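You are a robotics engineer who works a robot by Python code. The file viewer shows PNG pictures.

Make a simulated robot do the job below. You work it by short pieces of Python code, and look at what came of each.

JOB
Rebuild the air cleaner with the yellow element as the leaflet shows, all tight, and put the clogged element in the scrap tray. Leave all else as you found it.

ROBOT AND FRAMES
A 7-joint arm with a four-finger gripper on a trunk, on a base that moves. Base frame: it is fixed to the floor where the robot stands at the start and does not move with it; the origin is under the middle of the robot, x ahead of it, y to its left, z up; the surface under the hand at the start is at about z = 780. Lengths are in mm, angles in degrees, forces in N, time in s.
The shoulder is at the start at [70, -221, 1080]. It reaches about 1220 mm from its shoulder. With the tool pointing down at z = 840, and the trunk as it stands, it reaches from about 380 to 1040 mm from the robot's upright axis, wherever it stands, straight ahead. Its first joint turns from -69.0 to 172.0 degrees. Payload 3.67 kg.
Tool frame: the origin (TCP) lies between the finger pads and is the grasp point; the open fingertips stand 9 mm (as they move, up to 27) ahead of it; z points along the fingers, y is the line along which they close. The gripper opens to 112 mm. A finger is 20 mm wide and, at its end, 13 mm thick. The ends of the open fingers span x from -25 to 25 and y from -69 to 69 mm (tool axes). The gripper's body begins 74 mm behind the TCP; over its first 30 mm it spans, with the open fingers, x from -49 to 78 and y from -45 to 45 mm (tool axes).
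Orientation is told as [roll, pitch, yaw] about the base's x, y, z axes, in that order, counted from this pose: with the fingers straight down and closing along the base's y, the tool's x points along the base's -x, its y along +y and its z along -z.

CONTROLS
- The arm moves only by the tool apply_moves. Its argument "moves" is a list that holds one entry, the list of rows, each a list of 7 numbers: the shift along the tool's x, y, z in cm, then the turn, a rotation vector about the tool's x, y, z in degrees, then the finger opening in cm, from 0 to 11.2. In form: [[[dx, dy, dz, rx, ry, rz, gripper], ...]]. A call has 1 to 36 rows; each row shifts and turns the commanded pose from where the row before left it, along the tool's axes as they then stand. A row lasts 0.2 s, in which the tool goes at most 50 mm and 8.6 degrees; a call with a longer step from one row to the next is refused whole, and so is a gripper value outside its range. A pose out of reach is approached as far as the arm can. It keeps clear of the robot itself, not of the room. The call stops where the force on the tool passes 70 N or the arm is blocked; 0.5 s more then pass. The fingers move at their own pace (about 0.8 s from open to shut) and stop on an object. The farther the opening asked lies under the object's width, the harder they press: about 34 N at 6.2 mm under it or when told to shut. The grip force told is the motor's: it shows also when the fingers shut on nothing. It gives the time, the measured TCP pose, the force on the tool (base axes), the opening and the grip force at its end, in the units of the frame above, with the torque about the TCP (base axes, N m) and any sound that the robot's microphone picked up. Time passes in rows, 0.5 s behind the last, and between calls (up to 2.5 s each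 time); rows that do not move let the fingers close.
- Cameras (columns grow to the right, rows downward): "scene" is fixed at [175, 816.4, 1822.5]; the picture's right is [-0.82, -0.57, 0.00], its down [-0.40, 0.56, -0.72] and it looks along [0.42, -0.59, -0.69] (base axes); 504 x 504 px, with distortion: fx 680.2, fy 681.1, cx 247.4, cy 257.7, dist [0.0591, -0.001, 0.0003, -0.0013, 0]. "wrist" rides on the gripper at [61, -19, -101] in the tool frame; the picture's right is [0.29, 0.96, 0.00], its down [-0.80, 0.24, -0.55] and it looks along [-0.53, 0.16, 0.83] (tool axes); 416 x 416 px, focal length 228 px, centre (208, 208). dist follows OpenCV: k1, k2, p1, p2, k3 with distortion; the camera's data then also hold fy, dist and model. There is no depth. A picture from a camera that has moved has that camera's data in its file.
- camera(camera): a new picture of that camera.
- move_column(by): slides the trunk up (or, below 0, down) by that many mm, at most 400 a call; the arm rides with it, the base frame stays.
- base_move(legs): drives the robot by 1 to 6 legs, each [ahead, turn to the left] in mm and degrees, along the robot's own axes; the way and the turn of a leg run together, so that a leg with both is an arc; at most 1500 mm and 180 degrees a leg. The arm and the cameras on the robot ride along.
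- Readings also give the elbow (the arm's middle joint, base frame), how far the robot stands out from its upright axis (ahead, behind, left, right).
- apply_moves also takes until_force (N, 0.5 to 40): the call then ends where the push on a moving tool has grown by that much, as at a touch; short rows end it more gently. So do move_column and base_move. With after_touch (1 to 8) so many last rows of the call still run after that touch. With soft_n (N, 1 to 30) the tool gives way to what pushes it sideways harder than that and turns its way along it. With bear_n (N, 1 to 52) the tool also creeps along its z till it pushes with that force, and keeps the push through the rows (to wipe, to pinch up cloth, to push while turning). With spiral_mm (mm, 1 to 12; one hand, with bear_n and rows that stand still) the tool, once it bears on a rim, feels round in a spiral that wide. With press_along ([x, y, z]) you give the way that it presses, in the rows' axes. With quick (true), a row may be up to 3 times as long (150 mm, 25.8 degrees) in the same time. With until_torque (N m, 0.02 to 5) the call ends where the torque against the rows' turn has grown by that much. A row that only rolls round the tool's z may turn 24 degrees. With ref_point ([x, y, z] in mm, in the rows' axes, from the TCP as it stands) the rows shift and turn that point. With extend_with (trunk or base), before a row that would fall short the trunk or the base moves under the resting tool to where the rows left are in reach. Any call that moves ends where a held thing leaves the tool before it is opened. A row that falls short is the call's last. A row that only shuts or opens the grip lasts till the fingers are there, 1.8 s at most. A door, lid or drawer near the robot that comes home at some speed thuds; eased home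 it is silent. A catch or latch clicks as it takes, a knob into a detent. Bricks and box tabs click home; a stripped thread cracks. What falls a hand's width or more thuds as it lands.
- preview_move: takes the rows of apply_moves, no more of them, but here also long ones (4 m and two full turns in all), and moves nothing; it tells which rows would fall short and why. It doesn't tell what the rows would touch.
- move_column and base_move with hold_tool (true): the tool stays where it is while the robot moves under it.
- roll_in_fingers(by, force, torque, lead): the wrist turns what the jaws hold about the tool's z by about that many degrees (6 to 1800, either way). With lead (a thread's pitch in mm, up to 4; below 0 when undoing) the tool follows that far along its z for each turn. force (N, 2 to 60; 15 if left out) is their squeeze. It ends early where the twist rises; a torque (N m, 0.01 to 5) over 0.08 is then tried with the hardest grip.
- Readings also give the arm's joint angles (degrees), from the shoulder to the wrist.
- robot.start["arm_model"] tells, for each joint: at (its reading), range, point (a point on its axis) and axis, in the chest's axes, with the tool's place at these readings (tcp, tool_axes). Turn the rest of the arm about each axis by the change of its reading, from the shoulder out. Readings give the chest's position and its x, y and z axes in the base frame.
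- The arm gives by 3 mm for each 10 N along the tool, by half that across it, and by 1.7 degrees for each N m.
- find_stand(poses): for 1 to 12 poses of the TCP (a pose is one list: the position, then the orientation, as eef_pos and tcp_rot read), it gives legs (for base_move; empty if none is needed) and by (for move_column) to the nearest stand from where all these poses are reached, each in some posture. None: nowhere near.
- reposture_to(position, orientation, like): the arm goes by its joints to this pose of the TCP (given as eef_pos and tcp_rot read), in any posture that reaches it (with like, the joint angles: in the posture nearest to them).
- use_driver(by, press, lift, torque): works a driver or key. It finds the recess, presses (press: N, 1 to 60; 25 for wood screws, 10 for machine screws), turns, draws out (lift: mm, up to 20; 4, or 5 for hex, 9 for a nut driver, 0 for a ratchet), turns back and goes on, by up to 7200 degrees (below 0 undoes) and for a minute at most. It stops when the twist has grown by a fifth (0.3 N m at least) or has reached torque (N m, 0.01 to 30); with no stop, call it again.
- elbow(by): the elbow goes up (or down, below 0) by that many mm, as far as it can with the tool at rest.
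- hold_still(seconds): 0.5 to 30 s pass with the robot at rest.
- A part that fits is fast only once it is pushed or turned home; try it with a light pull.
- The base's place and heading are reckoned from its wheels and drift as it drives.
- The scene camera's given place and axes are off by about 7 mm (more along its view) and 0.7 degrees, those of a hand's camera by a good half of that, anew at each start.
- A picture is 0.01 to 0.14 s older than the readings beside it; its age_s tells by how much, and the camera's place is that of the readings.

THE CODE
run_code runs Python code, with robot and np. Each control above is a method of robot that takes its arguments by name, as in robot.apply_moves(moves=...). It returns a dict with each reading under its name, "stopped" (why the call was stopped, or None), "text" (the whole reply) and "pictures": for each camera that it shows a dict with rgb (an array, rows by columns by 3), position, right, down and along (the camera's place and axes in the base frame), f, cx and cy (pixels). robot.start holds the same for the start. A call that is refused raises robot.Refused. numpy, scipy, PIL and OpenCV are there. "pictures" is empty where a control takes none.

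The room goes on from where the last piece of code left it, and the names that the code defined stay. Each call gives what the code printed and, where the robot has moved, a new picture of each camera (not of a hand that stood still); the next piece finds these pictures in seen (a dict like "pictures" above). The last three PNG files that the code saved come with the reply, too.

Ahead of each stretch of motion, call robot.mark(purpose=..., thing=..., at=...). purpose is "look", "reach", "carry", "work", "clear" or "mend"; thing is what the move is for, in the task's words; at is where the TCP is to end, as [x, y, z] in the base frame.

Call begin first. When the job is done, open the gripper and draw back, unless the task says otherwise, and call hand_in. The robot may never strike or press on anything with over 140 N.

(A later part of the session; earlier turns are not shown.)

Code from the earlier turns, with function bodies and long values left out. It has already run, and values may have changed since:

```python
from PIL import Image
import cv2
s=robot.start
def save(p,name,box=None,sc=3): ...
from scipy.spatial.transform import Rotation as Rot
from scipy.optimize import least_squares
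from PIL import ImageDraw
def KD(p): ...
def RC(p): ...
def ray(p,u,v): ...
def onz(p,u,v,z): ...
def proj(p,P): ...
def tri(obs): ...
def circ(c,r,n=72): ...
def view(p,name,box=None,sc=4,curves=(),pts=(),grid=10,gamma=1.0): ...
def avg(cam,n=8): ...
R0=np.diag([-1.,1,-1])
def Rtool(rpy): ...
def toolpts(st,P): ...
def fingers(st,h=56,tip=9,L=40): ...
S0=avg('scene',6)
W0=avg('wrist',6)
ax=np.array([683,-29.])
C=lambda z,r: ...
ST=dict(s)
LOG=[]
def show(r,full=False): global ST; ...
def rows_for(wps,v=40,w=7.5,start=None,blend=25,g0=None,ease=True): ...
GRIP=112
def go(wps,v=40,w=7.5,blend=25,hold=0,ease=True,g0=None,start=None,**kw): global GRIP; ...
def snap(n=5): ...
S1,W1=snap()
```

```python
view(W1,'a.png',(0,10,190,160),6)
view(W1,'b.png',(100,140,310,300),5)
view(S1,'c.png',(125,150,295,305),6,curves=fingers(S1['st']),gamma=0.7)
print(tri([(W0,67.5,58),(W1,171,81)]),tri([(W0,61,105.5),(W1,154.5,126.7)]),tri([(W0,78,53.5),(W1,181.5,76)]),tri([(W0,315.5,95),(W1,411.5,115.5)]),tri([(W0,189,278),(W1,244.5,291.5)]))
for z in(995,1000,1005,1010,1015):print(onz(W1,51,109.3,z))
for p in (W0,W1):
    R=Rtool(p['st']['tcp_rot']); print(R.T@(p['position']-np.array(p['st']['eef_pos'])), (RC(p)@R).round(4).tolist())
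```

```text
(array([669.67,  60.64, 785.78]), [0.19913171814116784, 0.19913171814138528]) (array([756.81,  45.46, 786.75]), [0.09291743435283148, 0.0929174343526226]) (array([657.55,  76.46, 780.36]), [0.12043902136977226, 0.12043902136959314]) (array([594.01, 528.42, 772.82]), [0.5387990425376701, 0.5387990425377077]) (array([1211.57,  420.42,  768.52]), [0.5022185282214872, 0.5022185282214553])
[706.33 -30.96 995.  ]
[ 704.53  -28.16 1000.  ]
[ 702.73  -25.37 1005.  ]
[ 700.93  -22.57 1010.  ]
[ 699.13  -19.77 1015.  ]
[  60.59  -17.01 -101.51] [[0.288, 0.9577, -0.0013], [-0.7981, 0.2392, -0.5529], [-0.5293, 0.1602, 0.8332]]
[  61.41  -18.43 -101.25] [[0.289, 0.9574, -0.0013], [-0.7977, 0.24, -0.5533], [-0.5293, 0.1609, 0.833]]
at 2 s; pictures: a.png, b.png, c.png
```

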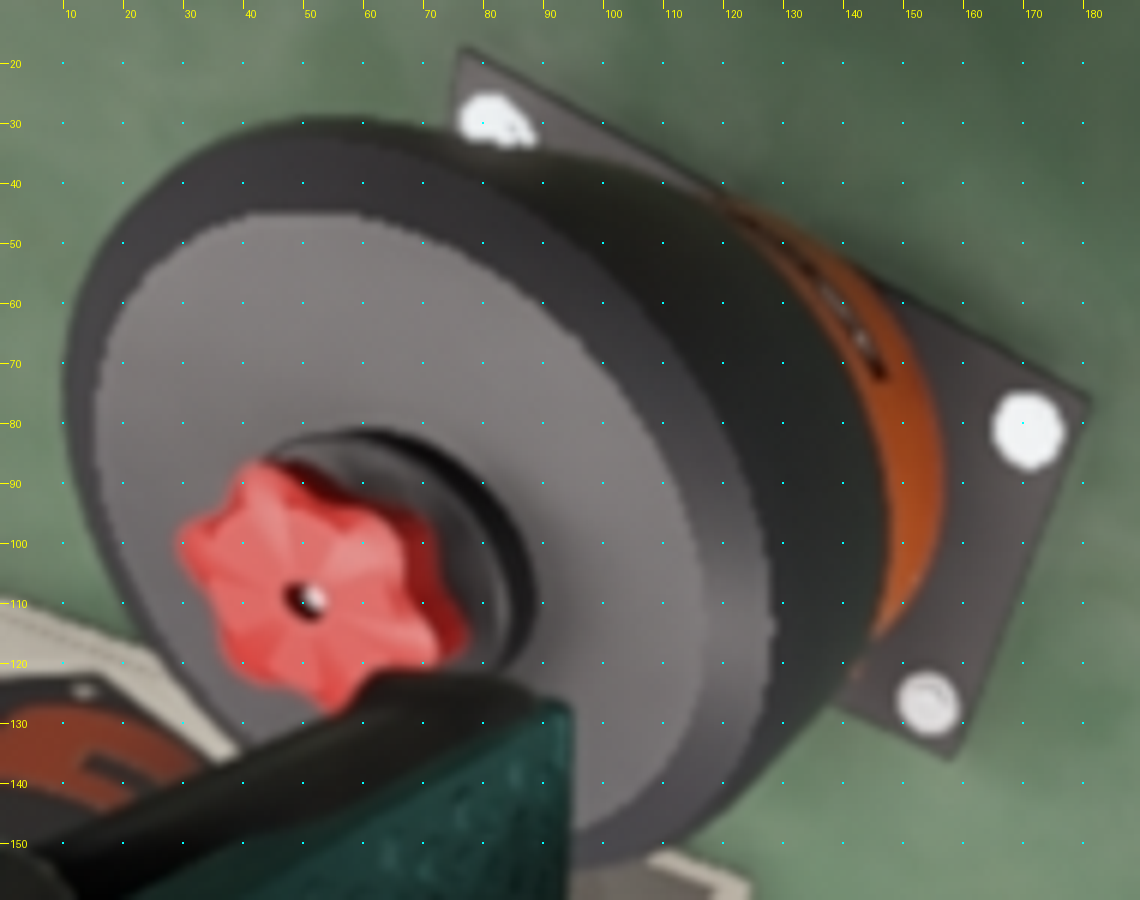

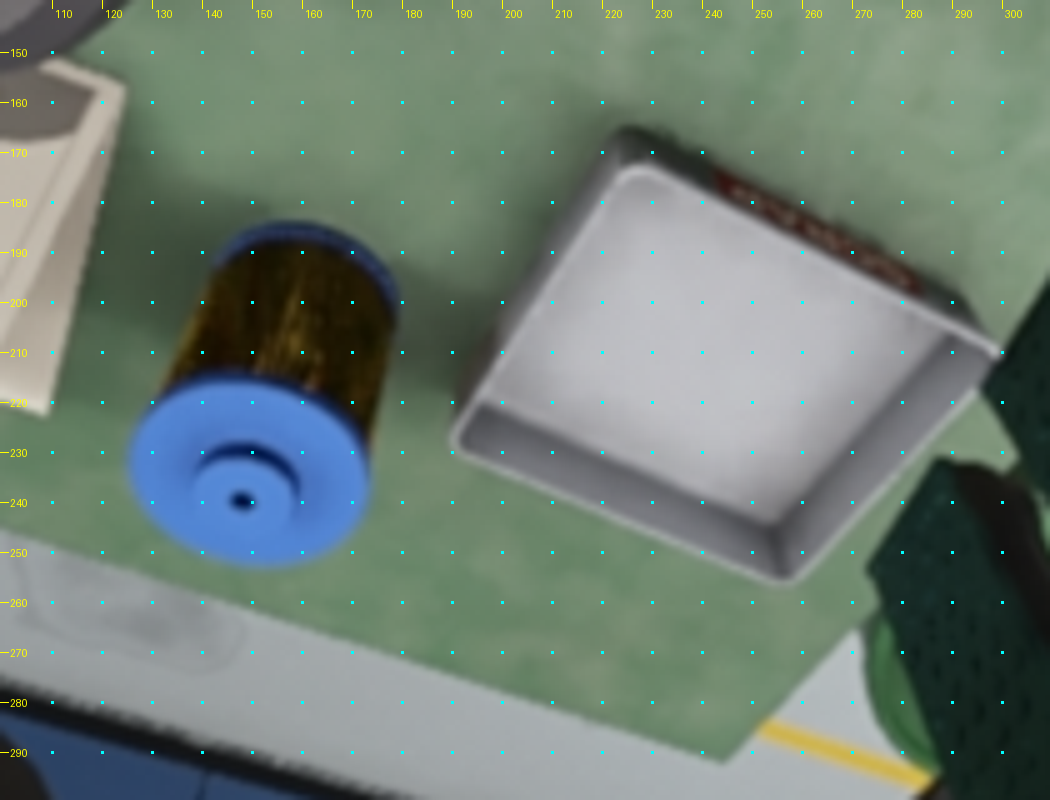

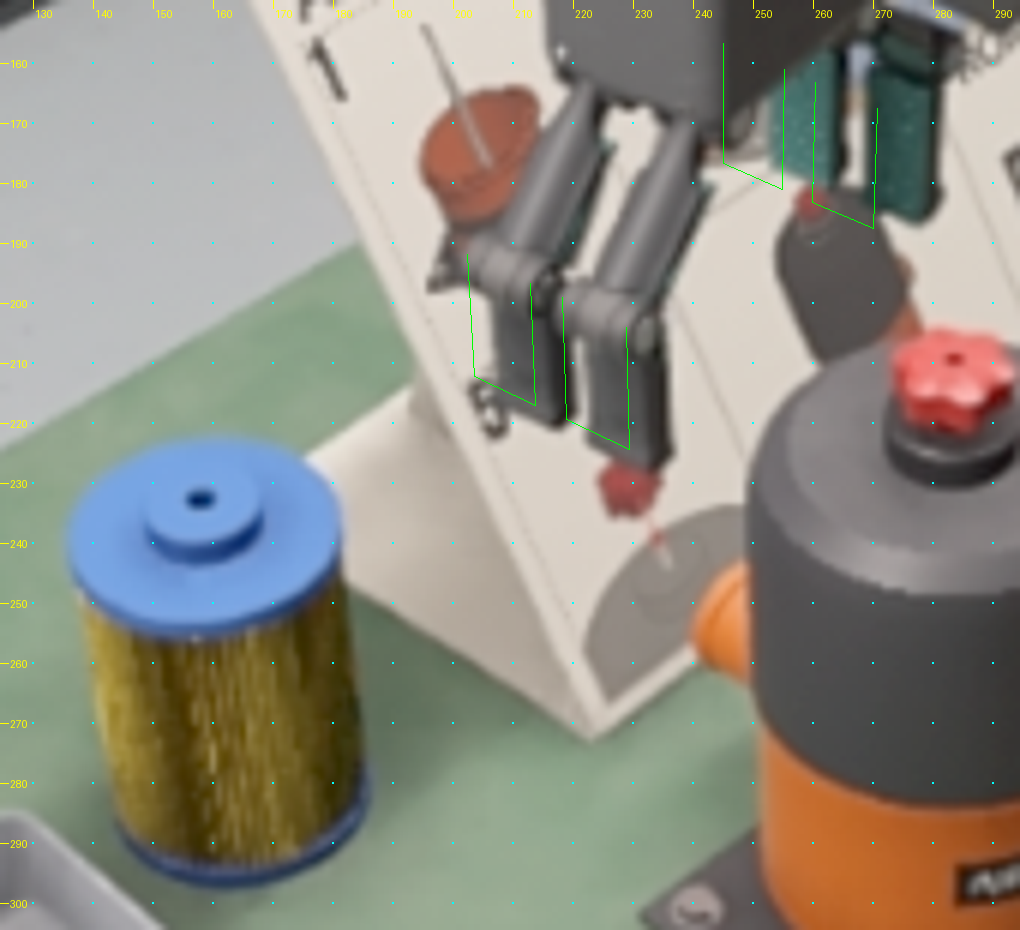

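```python
c=onz(W1,50.5,109.5,1011)
print(c)
for uv in [(42,86.5),(29,99.5),(38.5,121.5),(55,128.5),(72,118),(64.5,96)]:
    q=onz(W1,*uv,1007)-c; print(np.hypot(*q[:2]),np.degrees(np.arctan2(q[1],q[0])),np.degrees(np.arctan2(q[1],q[0]))%60)
def ortho(p,c,half=40,sc=10,name=None,gamma=1.0,rings=()):
    n=int(2*half*sc); a=(np.arange(n)+.5)/sc-half
    # up = +x, left = +y
    X=c[0]-a[:,None]+0*a[None,:];Y=c[1]-a[None,:]+0*a[:,None]
    q=proj(p,np.c_[X.ravel(),Y.ravel(),np.full(n*n,c[2])]).astype(np.float32)
    rgb=np.clip(255*(np.asarray(p['rgb'],float)/255)**gamma,0,255).astype(np.uint8)
    im=Image.fromarray(cv2.remap(rgb,q[:,0].reshape(n,n),q[:,1].reshape(n,n),cv2.INTER_CUBIC))
    d=ImageDraw.Draw(im)
    for i in range(-int(half//10),int(half//10)+1):
        for j in range(-int(half//10),int(half//10)+1):
            x=n/2+i*10*sc;y=n/2+j*10*sc;k=5 if i==j==0 else 1
            d.line([(x-k,y),(x+k,y)],fill=(0,255,255));d.line([(x,y-k),(x,y+k)],fill=(0,255,255))
    for r in rings: d.ellipse([n/2-r*sc,n/2-r*sc,n/2+r*sc,n/2+r*sc],outline=(0,255,0))
    if name: im.save(name)
    return im
ortho(W1,[c[0],c[1],1008],40,10,'a.png',rings=(19,));
```

```text
[ 700.91  -22.49 1011.  ]
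19.76751861355932 -155.14555923049093 24.85444076950907
21.645882848845705 -95.99750022455085 24.002499775449152
22.760137537942693 -40.91366290801687 19.086337091983133
19.819659664496903 2.182349981976154 2.182349981976154
18.380060738104476 78.0920710388358 18.092071038835797
19.337970595682226 142.91106542641353 22.91106542641353
at 2 s; pictures: a.png
```

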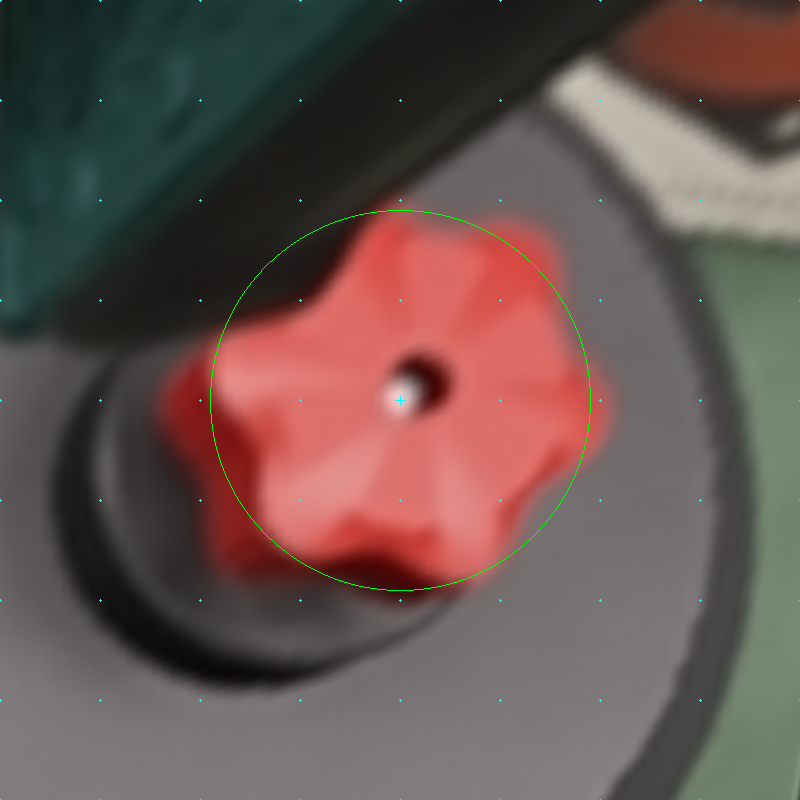

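```python
go([([700,-21,1090],[0,0,-38],62),([700,-21,1062],[0,0,-38],58)])
S2,W2=snap()
view(S2,'a.png',(160,60,370,290),4.5,gamma=0.8)
view(W2,'b.png',None,2.5,grid=20,gamma=0.8)
```

```text
time: 4.0
eef_pos: [701.5, -20.9, 1063.1]
tcp_rot: [-0.2, 0.2, -38.0]
wrist_force: [-0.2, 0.5, 0.8]
ft_torque: [0.01, 0.01, 0.0]
opening: 59.7
grasp_force: 0.1
joint angles: [115.6, 30.5, 80.1, 100.9, 112.3, 89.5, -73.6]
joints allow a turn about the tool's z of: [280.0, -100.0]
at 4 s; pictures: scene, wrist, a.png, b.png
```

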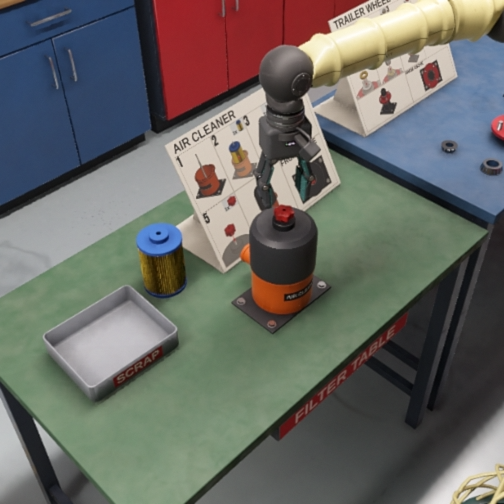

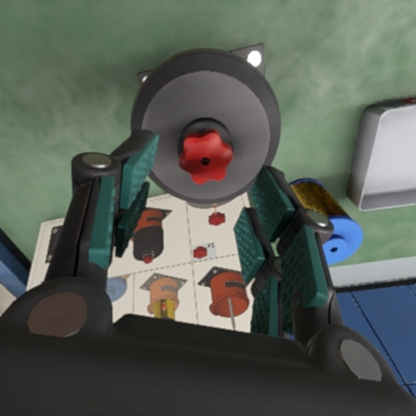

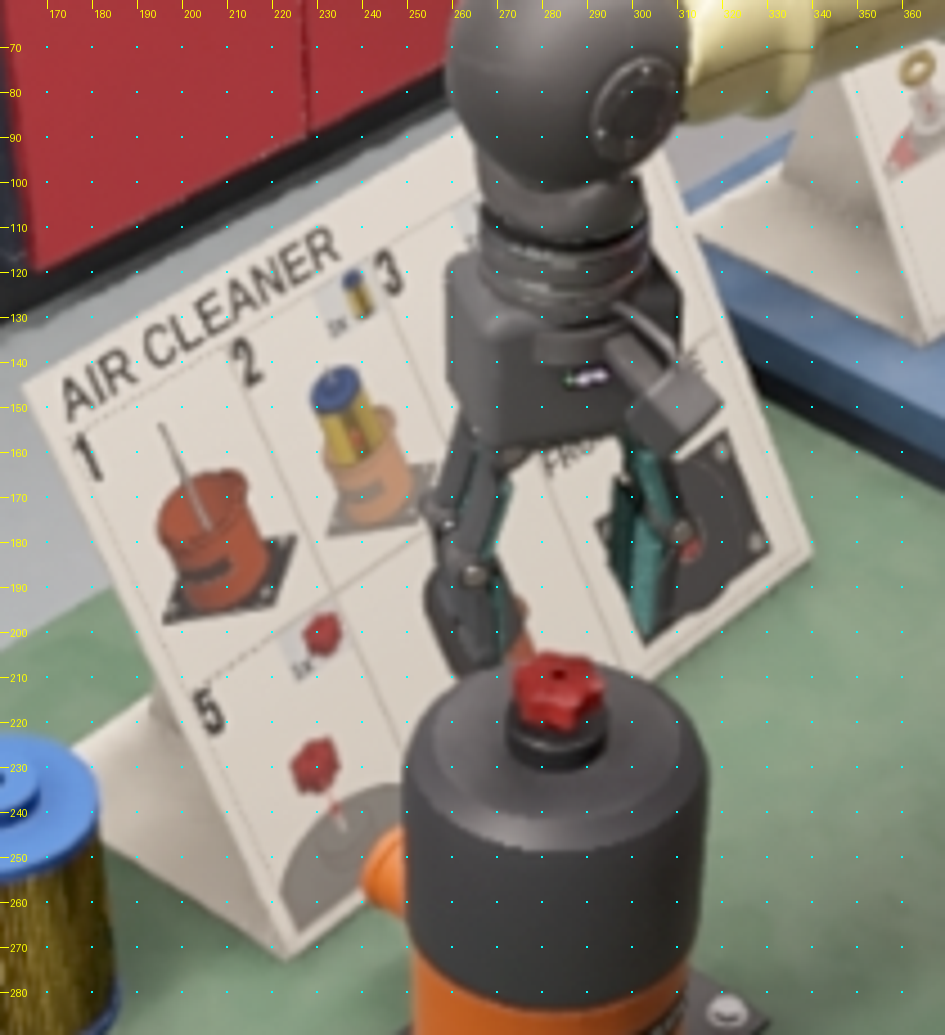

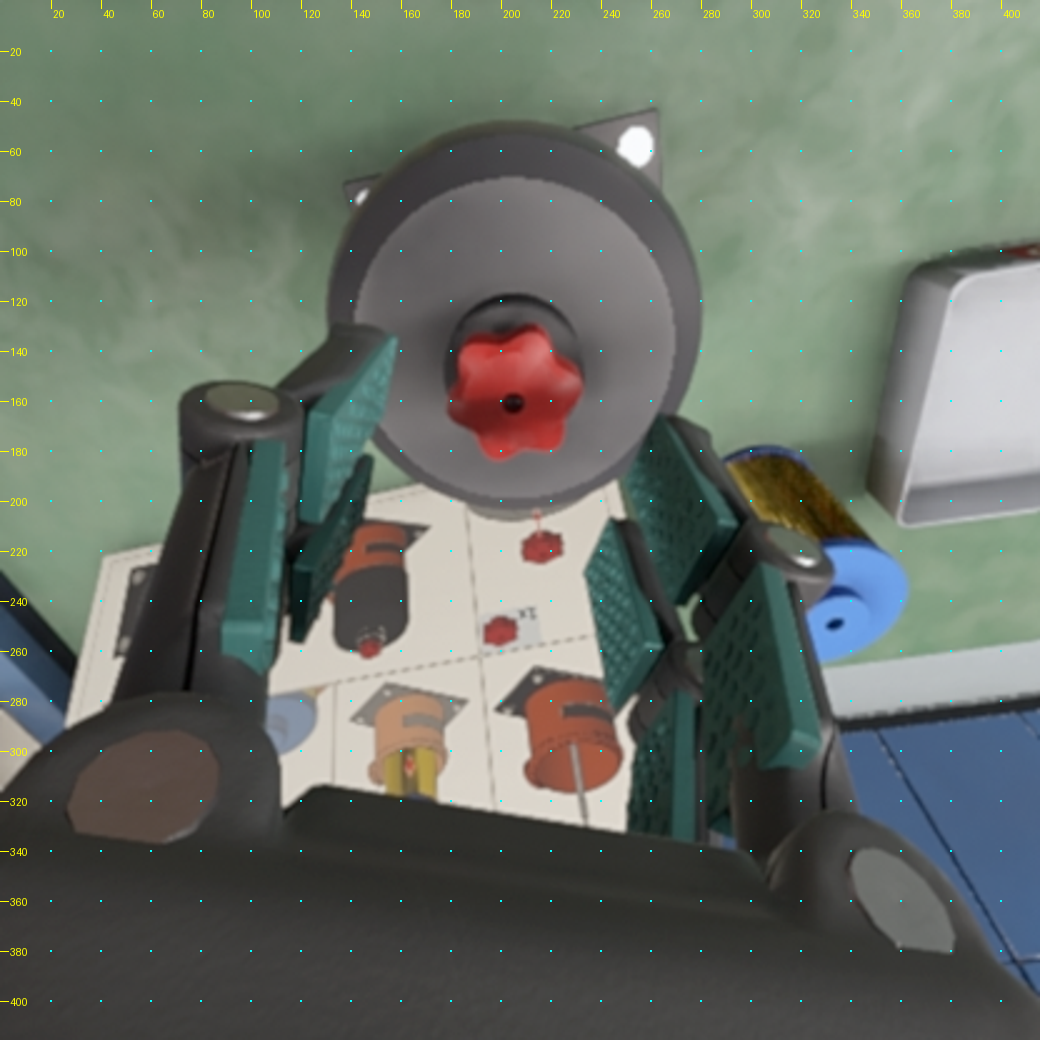

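```python
view(W2,'a.png',(105,105,305,295),6,gamma=0.7)
view(W1,'b.png',(0,105,120,275),6,gamma=0.6)
view(W1,'c.png',(260,175,390,335),6,gamma=0.6)
R=Rtool(W2['st']['tcp_rot']); print(R.T@(W2['position']-np.array(W2['st']['eef_pos'])), (RC(W2)@R).round(4).tolist())
```

```text
[  62.93  -17.9  -102.72] [[0.2876, 0.9578, -0.0011], [-0.797, 0.2387, -0.5549], [-0.5311, 0.1605, 0.832]]
at 4 s; pictures: a.png, b.png, c.png
```

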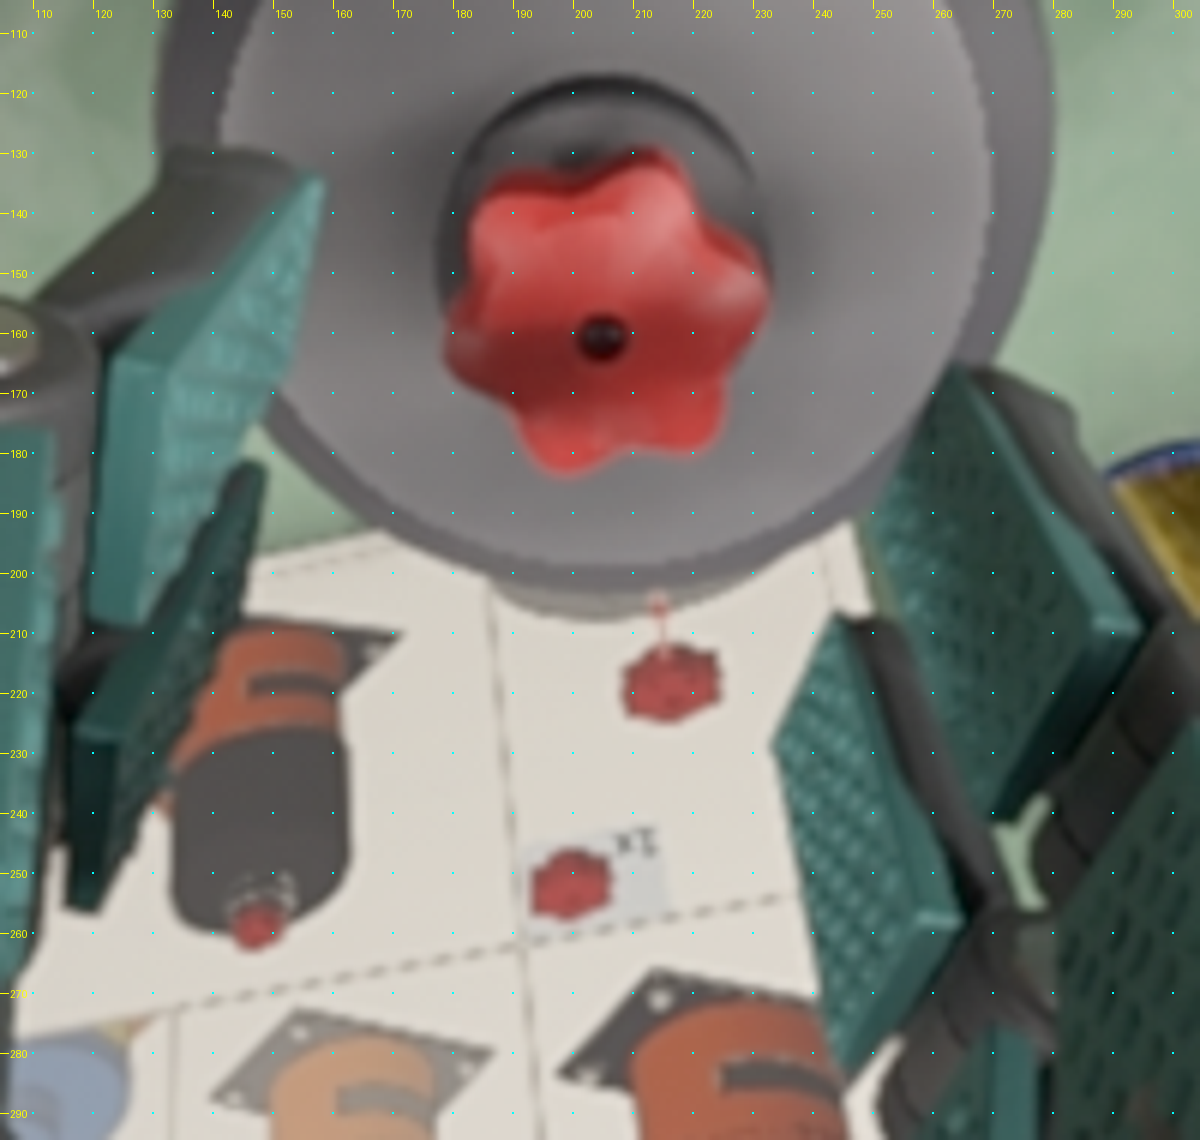

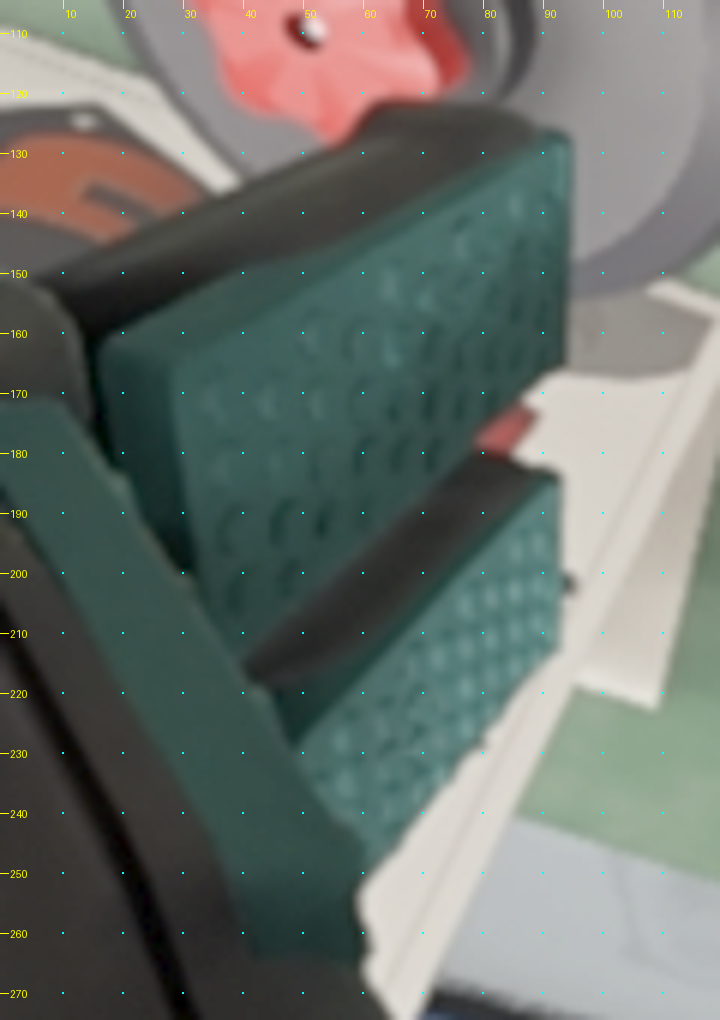

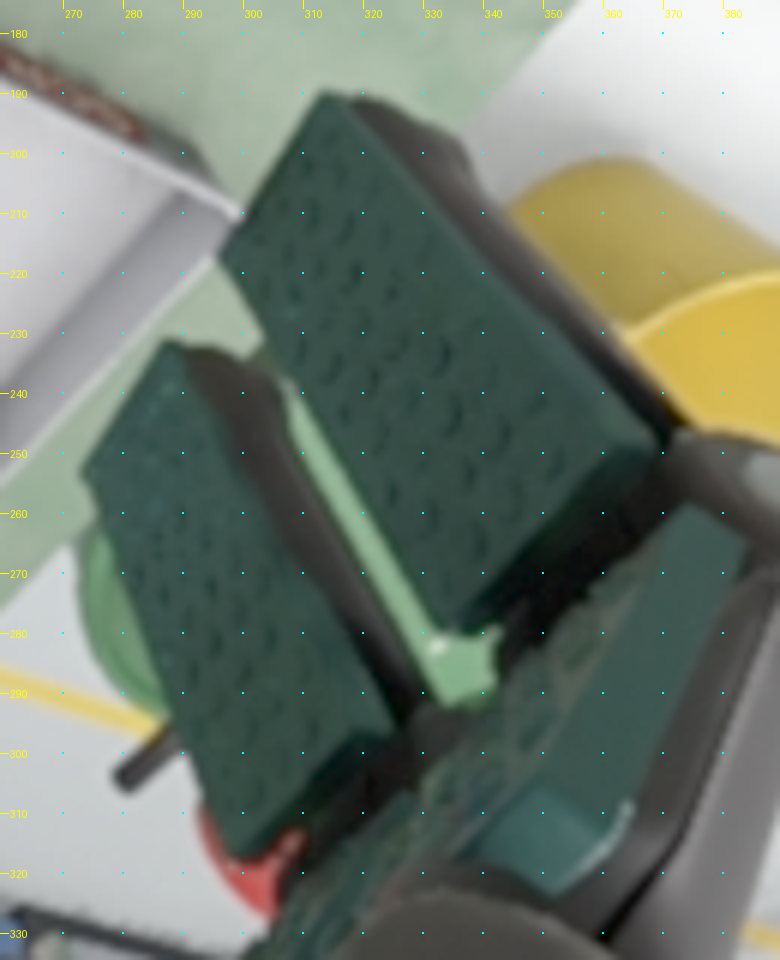

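```python
CT=np.array([61.2,-18.6,-101.3])
RCT=np.array([[0.2882,0.9576,-0.001],[-0.7976,0.2394,-0.5537],[-0.53,0.1605,0.8327]]);u_,_,v_=np.linalg.svd(RCT);RCT=u_@v_
def tcp_from_cam(p):
    R=RC(p).T@RCT; return np.array(p['position'])-R@CT,R
for p in(W0,W1,W2):
    t,R=tcp_from_cam(p); print(t,Rot.from_matrix(R@R0).as_euler('xyz',degrees=True),p['st'])
def corr(p,e):
    q=dict(p);M=RC(p);M2=Rot.from_rotvec(np.radians(e[3:6])).as_matrix()@M
    q['position']=np.array(p['position'])+M.T@e[:3];q['right'],q['down'],q['along']=M2;return q
WT=dict(position=CT,right=RCT[0],down=RCT[1],along=RCT[2],f=228.3,cx=208.,cy=208.)
OBS={
'b1':[(S0,271.2,323.7),(W0,67.5,58),(W1,170.8,81.2),(W2,254,58)],
'b2':[(S0,240.5,301),(W0,61,105.5),(W1,154.3,126.7)],
'c1':[(S0,272.3,332.7),(W0,78,53.5),(W1,181.5,76.5),(W2,263,43)],
'c2':[(S0,231,301.7),(W0,68.3,115.3),(W1,158.3,136.3)],
'c3':[(S0,331,286.3),(W1,76,17.3),(W2,136.5,73)],
'knob':[(S0,283.5,209.3),(W1,50.3,109.6),(W2,204.8,160.8)],
'elem':[(S1,157.9,232.7),(W1,147.9,239.7),(W2,333.6,249.2)],
't1':[(W0,315.5,95),(W1,411.5,115.5)],
't2':[(W0,189,278),(W1,244.5,292)],
'l1':[(S1,223,273.3),(W1,124.8,157)],
}
# pad tip corners: (opening, x, side, u, v)
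PADS=[(112,25,-1,95,127),(112,5,-1,94,166),(112,-5,-1,93.3,184),(112,-25,-1,92.8,212.5),(112,25,1,313.3,189.5),(112,5,1,295.7,217),(112,-5,1,287,231),(112,-25,1,272.6,253),
(59.7,25,-1,158.7,133.5),(59.7,-5,-1,148.7,182),(59.7,25,1,262.5,165),(59.7,-5,1,243.7,206.5),(59.7,-25,1,232.8,228.5)]
def BA(verbose=True):
    names=list(OBS);ops=sorted({a[0] for a in PADS})
    x0=np.r_[np.zeros(12),25,5,0,[9 if o>100 else 22 for o in ops],np.concatenate([tri(OBS[n])[0] for n in names])]
    k=15+len(ops)
    def f(x):
        r=[x[:3]/2.5,x[3:6]/.3,x[6:9]/6,x[9:12]/.5,[(x[12]-25)/.5,(x[13]-5)/.7,x[14]/.7]]
        for i,n in enumerate(names):
            for p,u,v in OBS[n]:
                sc='dist' in p
                r.append((proj(corr(p,x[6:12] if sc else x[:6]),x[k+3*i:k+3*i+3])[0]-[u,v])/(.4 if sc else .6))
        q=corr(WT,x[:6])
        for o,xx,sd,u,v in PADS:
            r.append((proj(q,[np.sign(xx)*(x[12] if abs(xx)>10 else x[13]),sd*(o/2+x[14]),x[15+ops.index(o)]])[0]-[u,v])/.8)
        return np.concatenate(r)
    so=least_squares(f,x0);x=so.x;sd=np.sqrt(np.diag(np.linalg.inv(so.jac.T@so.jac)))
    if verbose:
        print('rms',np.sqrt(np.mean(so.fun**2)),'wrist',x[:6],sd[:6],'scene',x[6:12],'pads',x[12:k],sd[12:k],ops)
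        for i,n in enumerate(names):print(n,x[k+3*i:k+3*i+3],sd[k+3*i:k+3*i+3])
    return x[:6],x[6:12],{n:x[k+3*i:k+3*i+3] for i,n in enumerate(names)}
EW,ES,PT=BA()
cc=lambda p:corr(p,ES if 'dist' in p else EW)
```

```text
[ 655.22  321.17 1178.45] [-0.   -0.05 -0.12] {'eef_pos': [654.7, 319.6, 1178.3], 'tcp_rot': [0.0, -0.1, -0.1], 'opening': 112.1}
[ 675.91  130.72 1149.51] [ 0.11 -0.16 -0.06] {'eef_pos': [676.2, 130.5, 1149.6], 'tcp_rot': [0.1, -0.2, -0.1], 'opening': 112.1}
[ 700.7   -19.36 1064.6 ] [ -0.17   0.13 -38.03] {'eef_pos': [701.5, -20.9, 1063.1], 'tcp_rot': [-0.2, 0.2, -38.0], 'opening': 59.7}
rms 0.6050255221882835 wrist [ 4.4  -2.59 -0.96  0.22 -0.11 -0.11] [0.47 1.44 2.03 0.15 0.18 0.08] scene [-2.17 -2.76 -2.19  0.02  0.67 -0.68] pads [24.56  5.23 -0.04 20.84  5.38] [0.24 0.22 0.37 2.66 2.53] [59.7, 112]
b1 [666.55  67.4  788.87] [1.09 0.93 3.26]
b2 [754.42  50.58 786.72] [1.61 1.7  3.92]
c1 [654.35  83.5  785.07] [1.06 0.94 3.23]
c2 [771.55  61.21 783.34] [1.7  1.73 3.95]
c3 [622.86 -94.48 783.4 ] [1.01 1.23 4.31]
knob [ 696.09  -15.13 1015.46] [1.03 0.67 3.11]
elem [923.12  93.22 924.1 ] [1.86 1.09 2.91]
t1 [591.86 532.82 774.83] [1.56 2.96 5.09]
t2 [1208.53  425.11  772.16] [9.11 3.92 7.85]
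l1 [839.43  -2.1  776.96] [2.41 2.29 4.62]
at 4 s; pictures: none, as the robot has not moved
```

```python
def fitcirc(obs,x0,fix=None):
    def f(x):
        c=np.r_[x[:2] if fix is None else fix,x[2]];r=[]
        for p,uvs in obs:
            q=cc(p);cur=proj(q,circ(c,x[3],1440))
            for uv in uvs:
                d=np.linalg.norm(cur-uv,axis=1);i=min(d.argmin(),1438);t=cur[i+1]-cur[i];t/=np.linalg.norm(t);e=np.array(uv)-cur[i];r.append(t[0]*e[1]-t[1]*e[0])
        return r
    so=least_squares(f,x0,diff_step=1e-5);return so.x,np.sqrt(np.mean(so.fun**2))
print('top',fitcirc([(W1,[(50,45),(15.3,82),(20,60),(80,53),(100,71.5),(116.5,115),(110,140),(28,122)]),(W2,[(205,70),(141,125),(269.5,135),(205,199),(163,183),(250,181)]),(S1,[(255.7,223),(310.7,223),(283,241.5)])],[696,-15,980,52]))
print('shoulder',fitcirc([(W1,[(53,29),(9.5,75),(20,45),(110,62),(128,113),(121,140)]),(W2,[(205,51),(130,122),(280.5,130),(205,203.5)]),(S1,[(249,228),(317.3,229),(283,248.5),(260,243)])],[696,-15,970,65]))
ax=PT['knob'][:2]
C=lambda z,r:circ([*ax,z],r)
cs=[C(979,52),C(979,21),C(993,21),C(1000,20),C(1011,20)]
view(cc(S2),'a.png',(262,195,305,238),22,curves=cs,gamma=0.6,grid=5)
view(cc(S1),'b.png',(262,195,305,238),22,gamma=0.6,grid=5)
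view(cc(W1),'c.png',(20,70,105,140),12,curves=cs,gamma=0.6)
```

```text
top (array([696.06, -14.98, 982.38,  51.98]), np.float64(0.7730213903909978))
shoulder (array([695.51, -15.01, 972.91,  62.67]), np.float64(0.9174026071450305))
at 4 s; pictures: a.png, b.png, c.png
```

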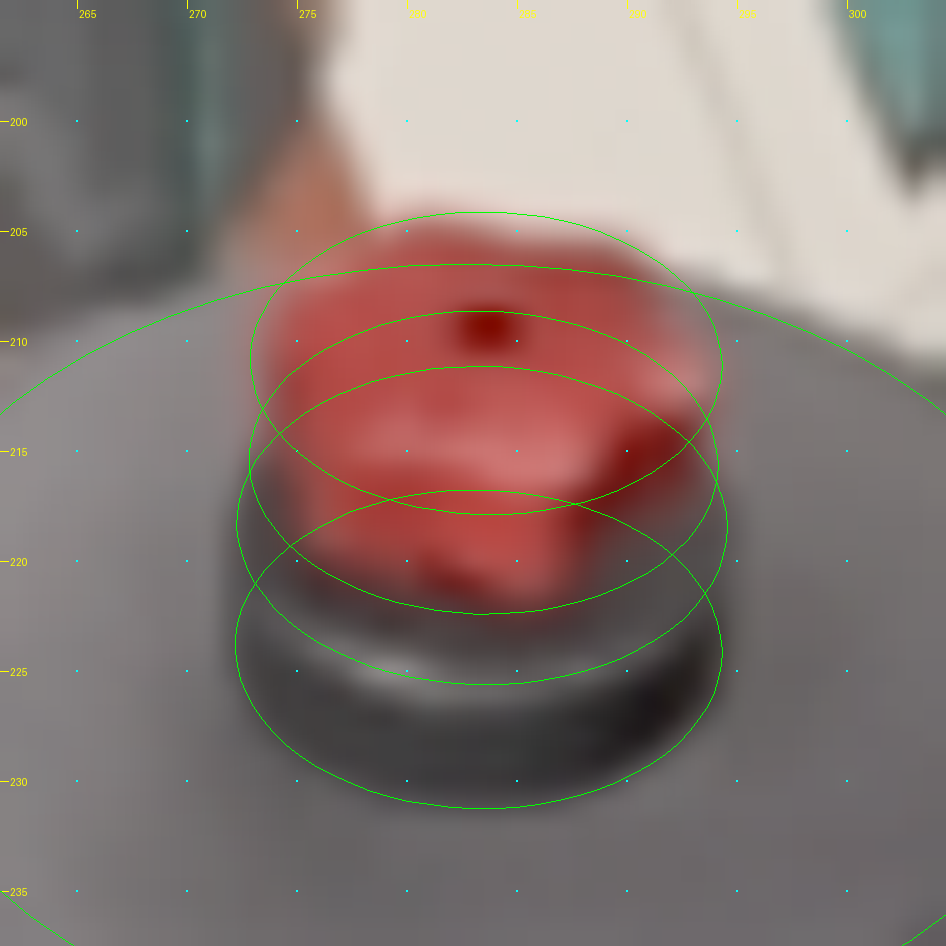

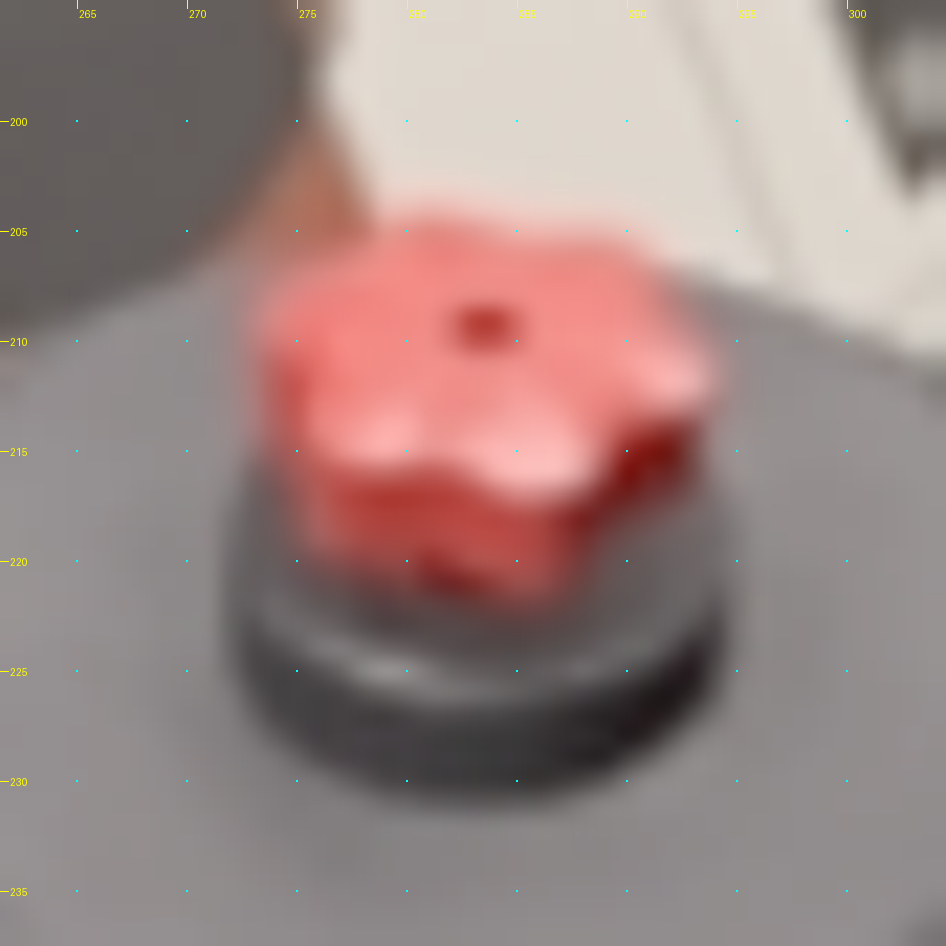

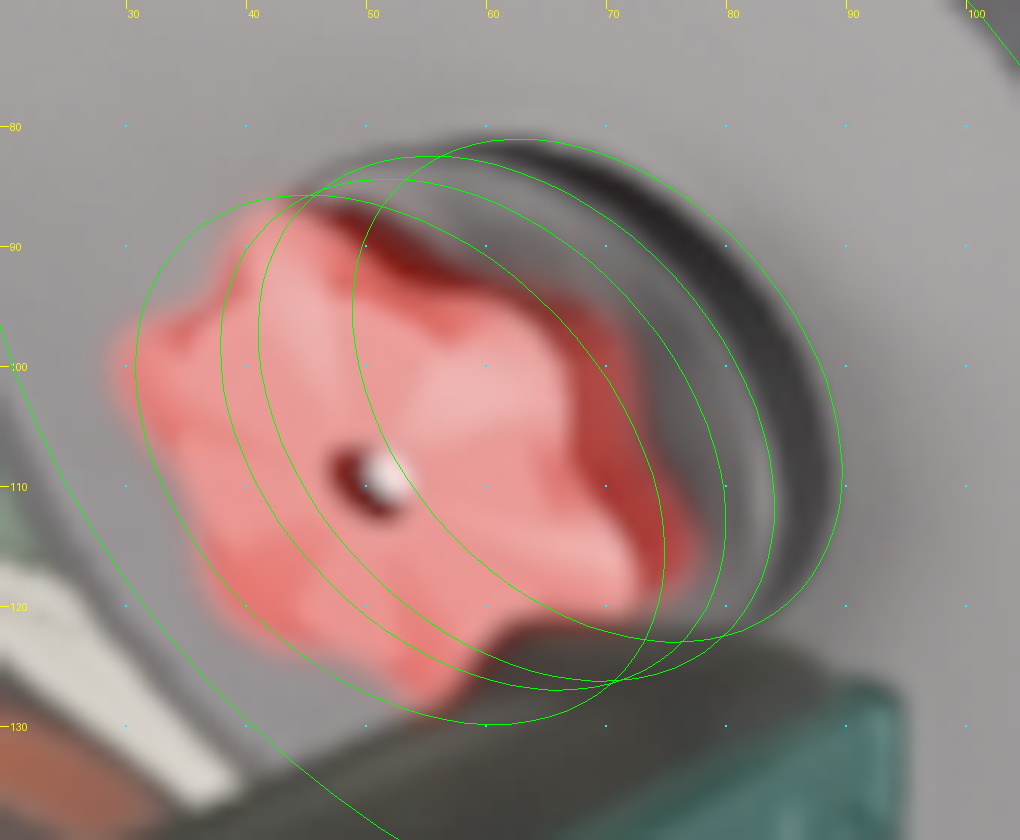

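```python
def est(p=None):
    p=p or robot.camera(camera='wrist')['pictures']['wrist']
    t,R=tcp_from_cam(p);e=Rot.from_matrix(R@R0).as_euler('xyz',degrees=True)
    d=(np.array(ST['tcp_rot'])-e+180)%360-180
    return dict(eef_pos=(t+np.array(ST['eef_pos']))/2,tcp_rot=e+d/2)
e=est(W2);print(e)
r=go([(e['eef_pos']+[-4.6,4.2,-15],[0,0,-38],52),(e['eef_pos']+[-4.6,4.2,-39.5],[0,0,-38],47)],v=18,start=e)
S3,W3=snap();print(tcp_from_cam(W3)[0])
view(cc(W3),'a.png',(120,100,300,280),5,curves=fingers(dict(eef_pos=tcp_from_cam(W3)[0],tcp_rot=ST['tcp_rot']),ST['opening']/2,22.5)+[C(1011,19.5)],pts=[PT['knob']],gamma=0.7)
view(cc(S3),'b.png',(240,160,330,250),10,gamma=0.6)
```

```text
{'eef_pos': array([ 701.1 ,  -20.13, 1063.85]), 'tcp_rot': array([ -0.19,   0.16, -38.02])}
time: 5.2
eef_pos: [697.0, -17.5, 1024.5]
tcp_rot: [-0.2, 0.2, -38.1]
wrist_force: [0.5, 0.6, -0.2]
ft_torque: [0.02, 0.0, 0.01]
opening: 48.2
grasp_force: 0.0
joint angles: [113.7, 30.5, 78.6, 103.0, 110.2, 86.7, -72.1]
joints allow a turn about the tool's z of: [280.0, -100.0]
[ 696.84  -15.67 1023.92]
at 5 s; pictures: scene, wrist, a.png, b.png
```

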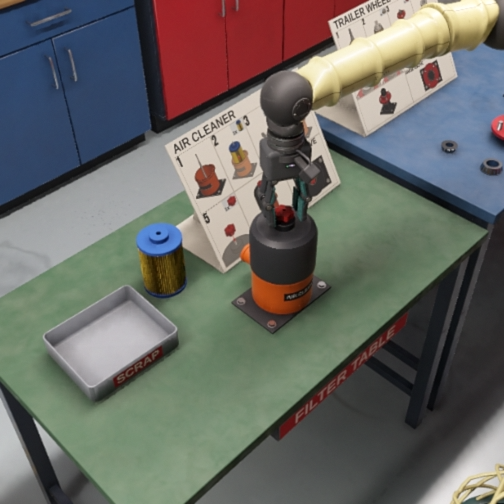

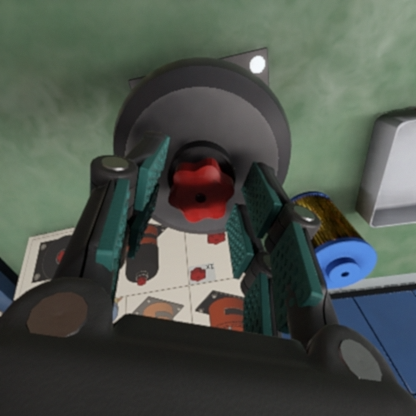

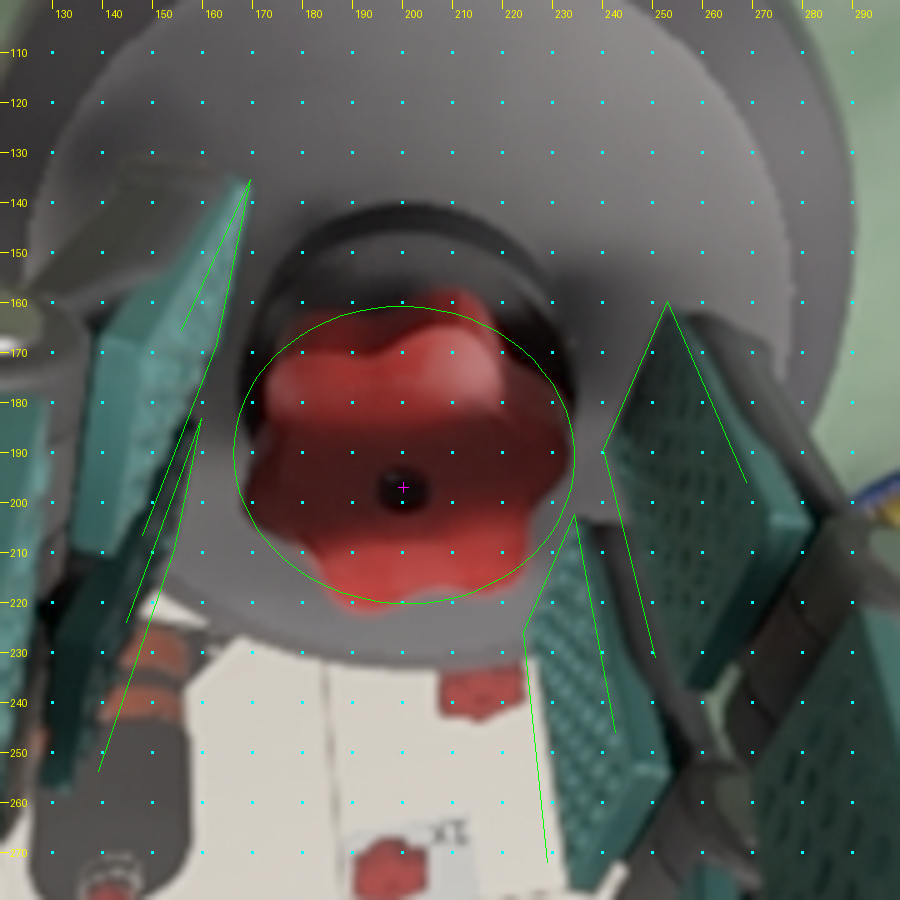

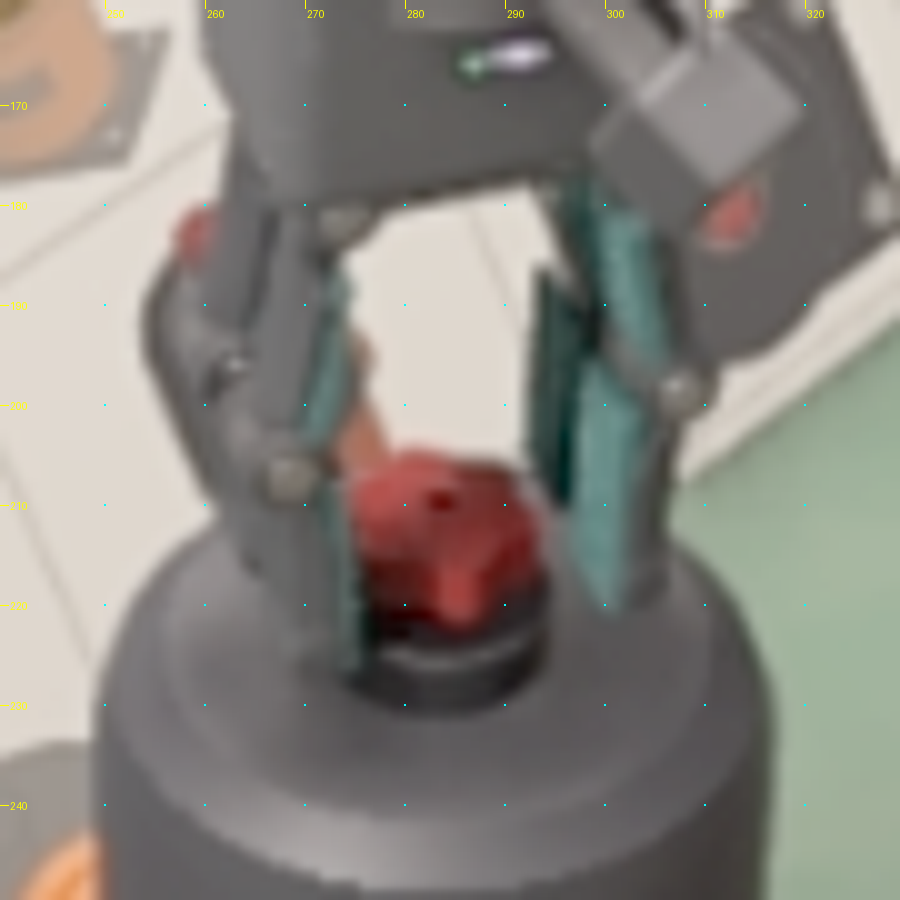

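```python
r=show(robot.apply_moves(moves=[[[0.08,0,0,0,0,0,2.8],[0,0,0,0,0,0,2.8],[0,0,0,0,0,0,2.8]]]));GRIP=28
S4,W4=snap();print(tcp_from_cam(W4)[0])
view(cc(W4),'a.png',(120,100,300,280),5,gamma=0.7)
```

```text
time: 6.2
eef_pos: [696.7, -17.0, 1024.3]
tcp_rot: [-0.1, 0.3, -37.7]
wrist_force: [3.4, 0.4, 1.2]
mean force: [3.27, 1.1, 0.92]
ft_torque: [0.03, -0.06, -0.06]
opening: 33.7
grasp_force: 25.9
joint angles: [113.2, 30.7, 79.3, 103.1, 109.8, 87.1, -72.1]
joints allow a turn about the tool's z of: [280.0, -100.0]
[ 696.02  -14.67 1023.52]
at 6 s; pictures: scene, wrist, a.png
```

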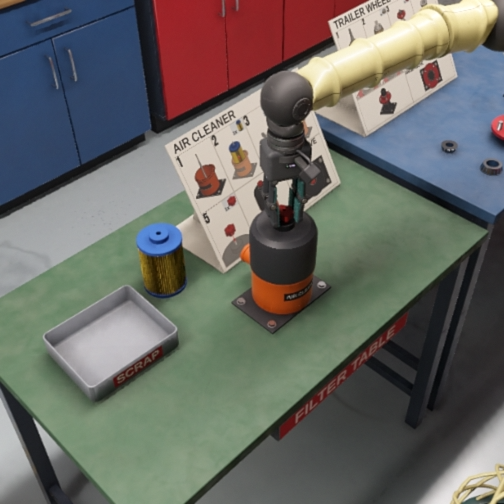

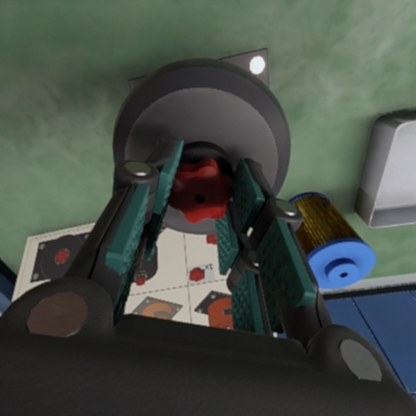

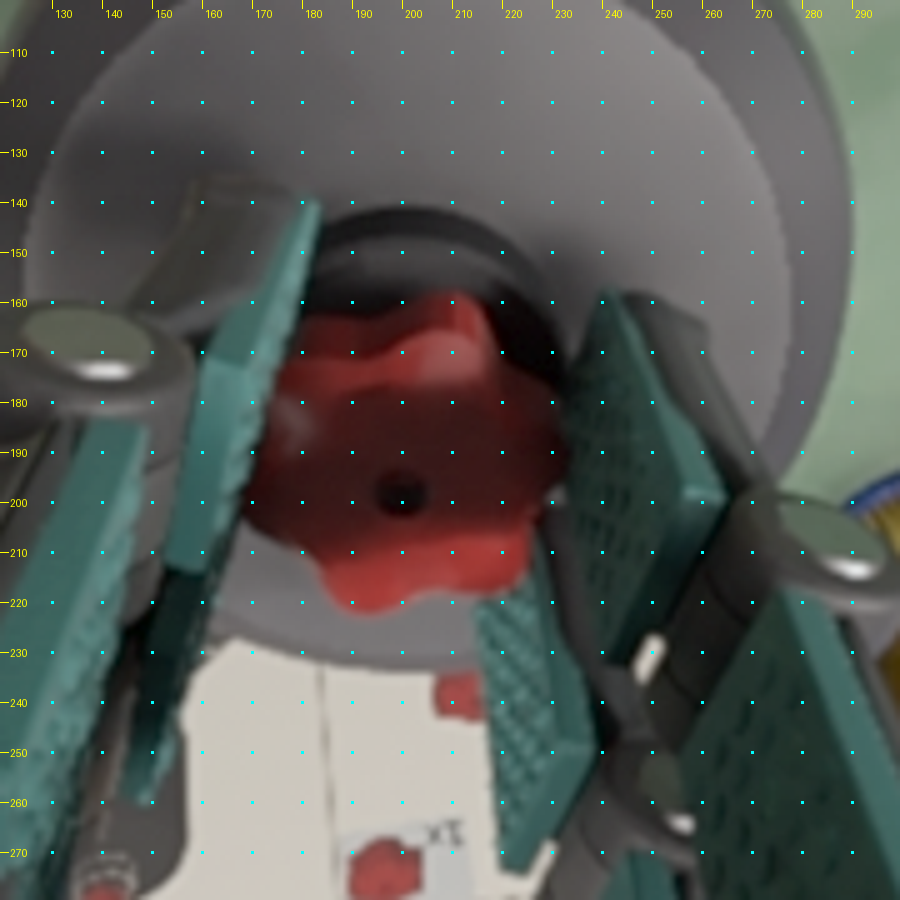

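```python
robot.mark(purpose='work',thing='red knob of the air cleaner',at=[696,-16,1034])
r=show(robot.roll_in_fingers(by=-1800,force=30,lead=-1.25),True)
S5,W5=snap();print(tcp_from_cam(W5)[0])
view(cc(W5),'a.png',(120,100,300,280),5,gamma=0.7)
view(cc(S5),'b.png',(240,160,330,250),10,gamma=0.6)
```

```text
time: 65.4
eef_pos: [696.2, -15.2, 1026.8]
tcp_rot: [0.7, -0.5, 42.3]
wrist_force: [-0.8, -0.7, -0.3]
mean force: [-0.54, 0.87, 0.09]
ft_torque: [0.01, 0.0, -0.05]
opening: 50.8
grasp_force: 0.1
joint angles: [113.3, 31.0, 79.6, 103.1, 110.2, 86.8, -152.4]
elbow: [500.2, -457.4, 1258.2]
trunk travel left (down, up): [-528.0, 312.0]
robot x, y, heading: [0.8, -0.1, 0.1]
stands out: [751.0, 280.0, 300.0, 540.0]
chest position: [0.2, 0.1, 1081.6]
chest axes: [[1.0, -0.0001, -0.0001], [0.0001, 1.0, 0.0003], [0.0001, -0.0003, 1.0]]
fingers rolled: -1340.0
strokes: 8
[ 695.58  -15.31 1027.3 ]
at 65 s; pictures: scene, wrist, a.png, b.png
```

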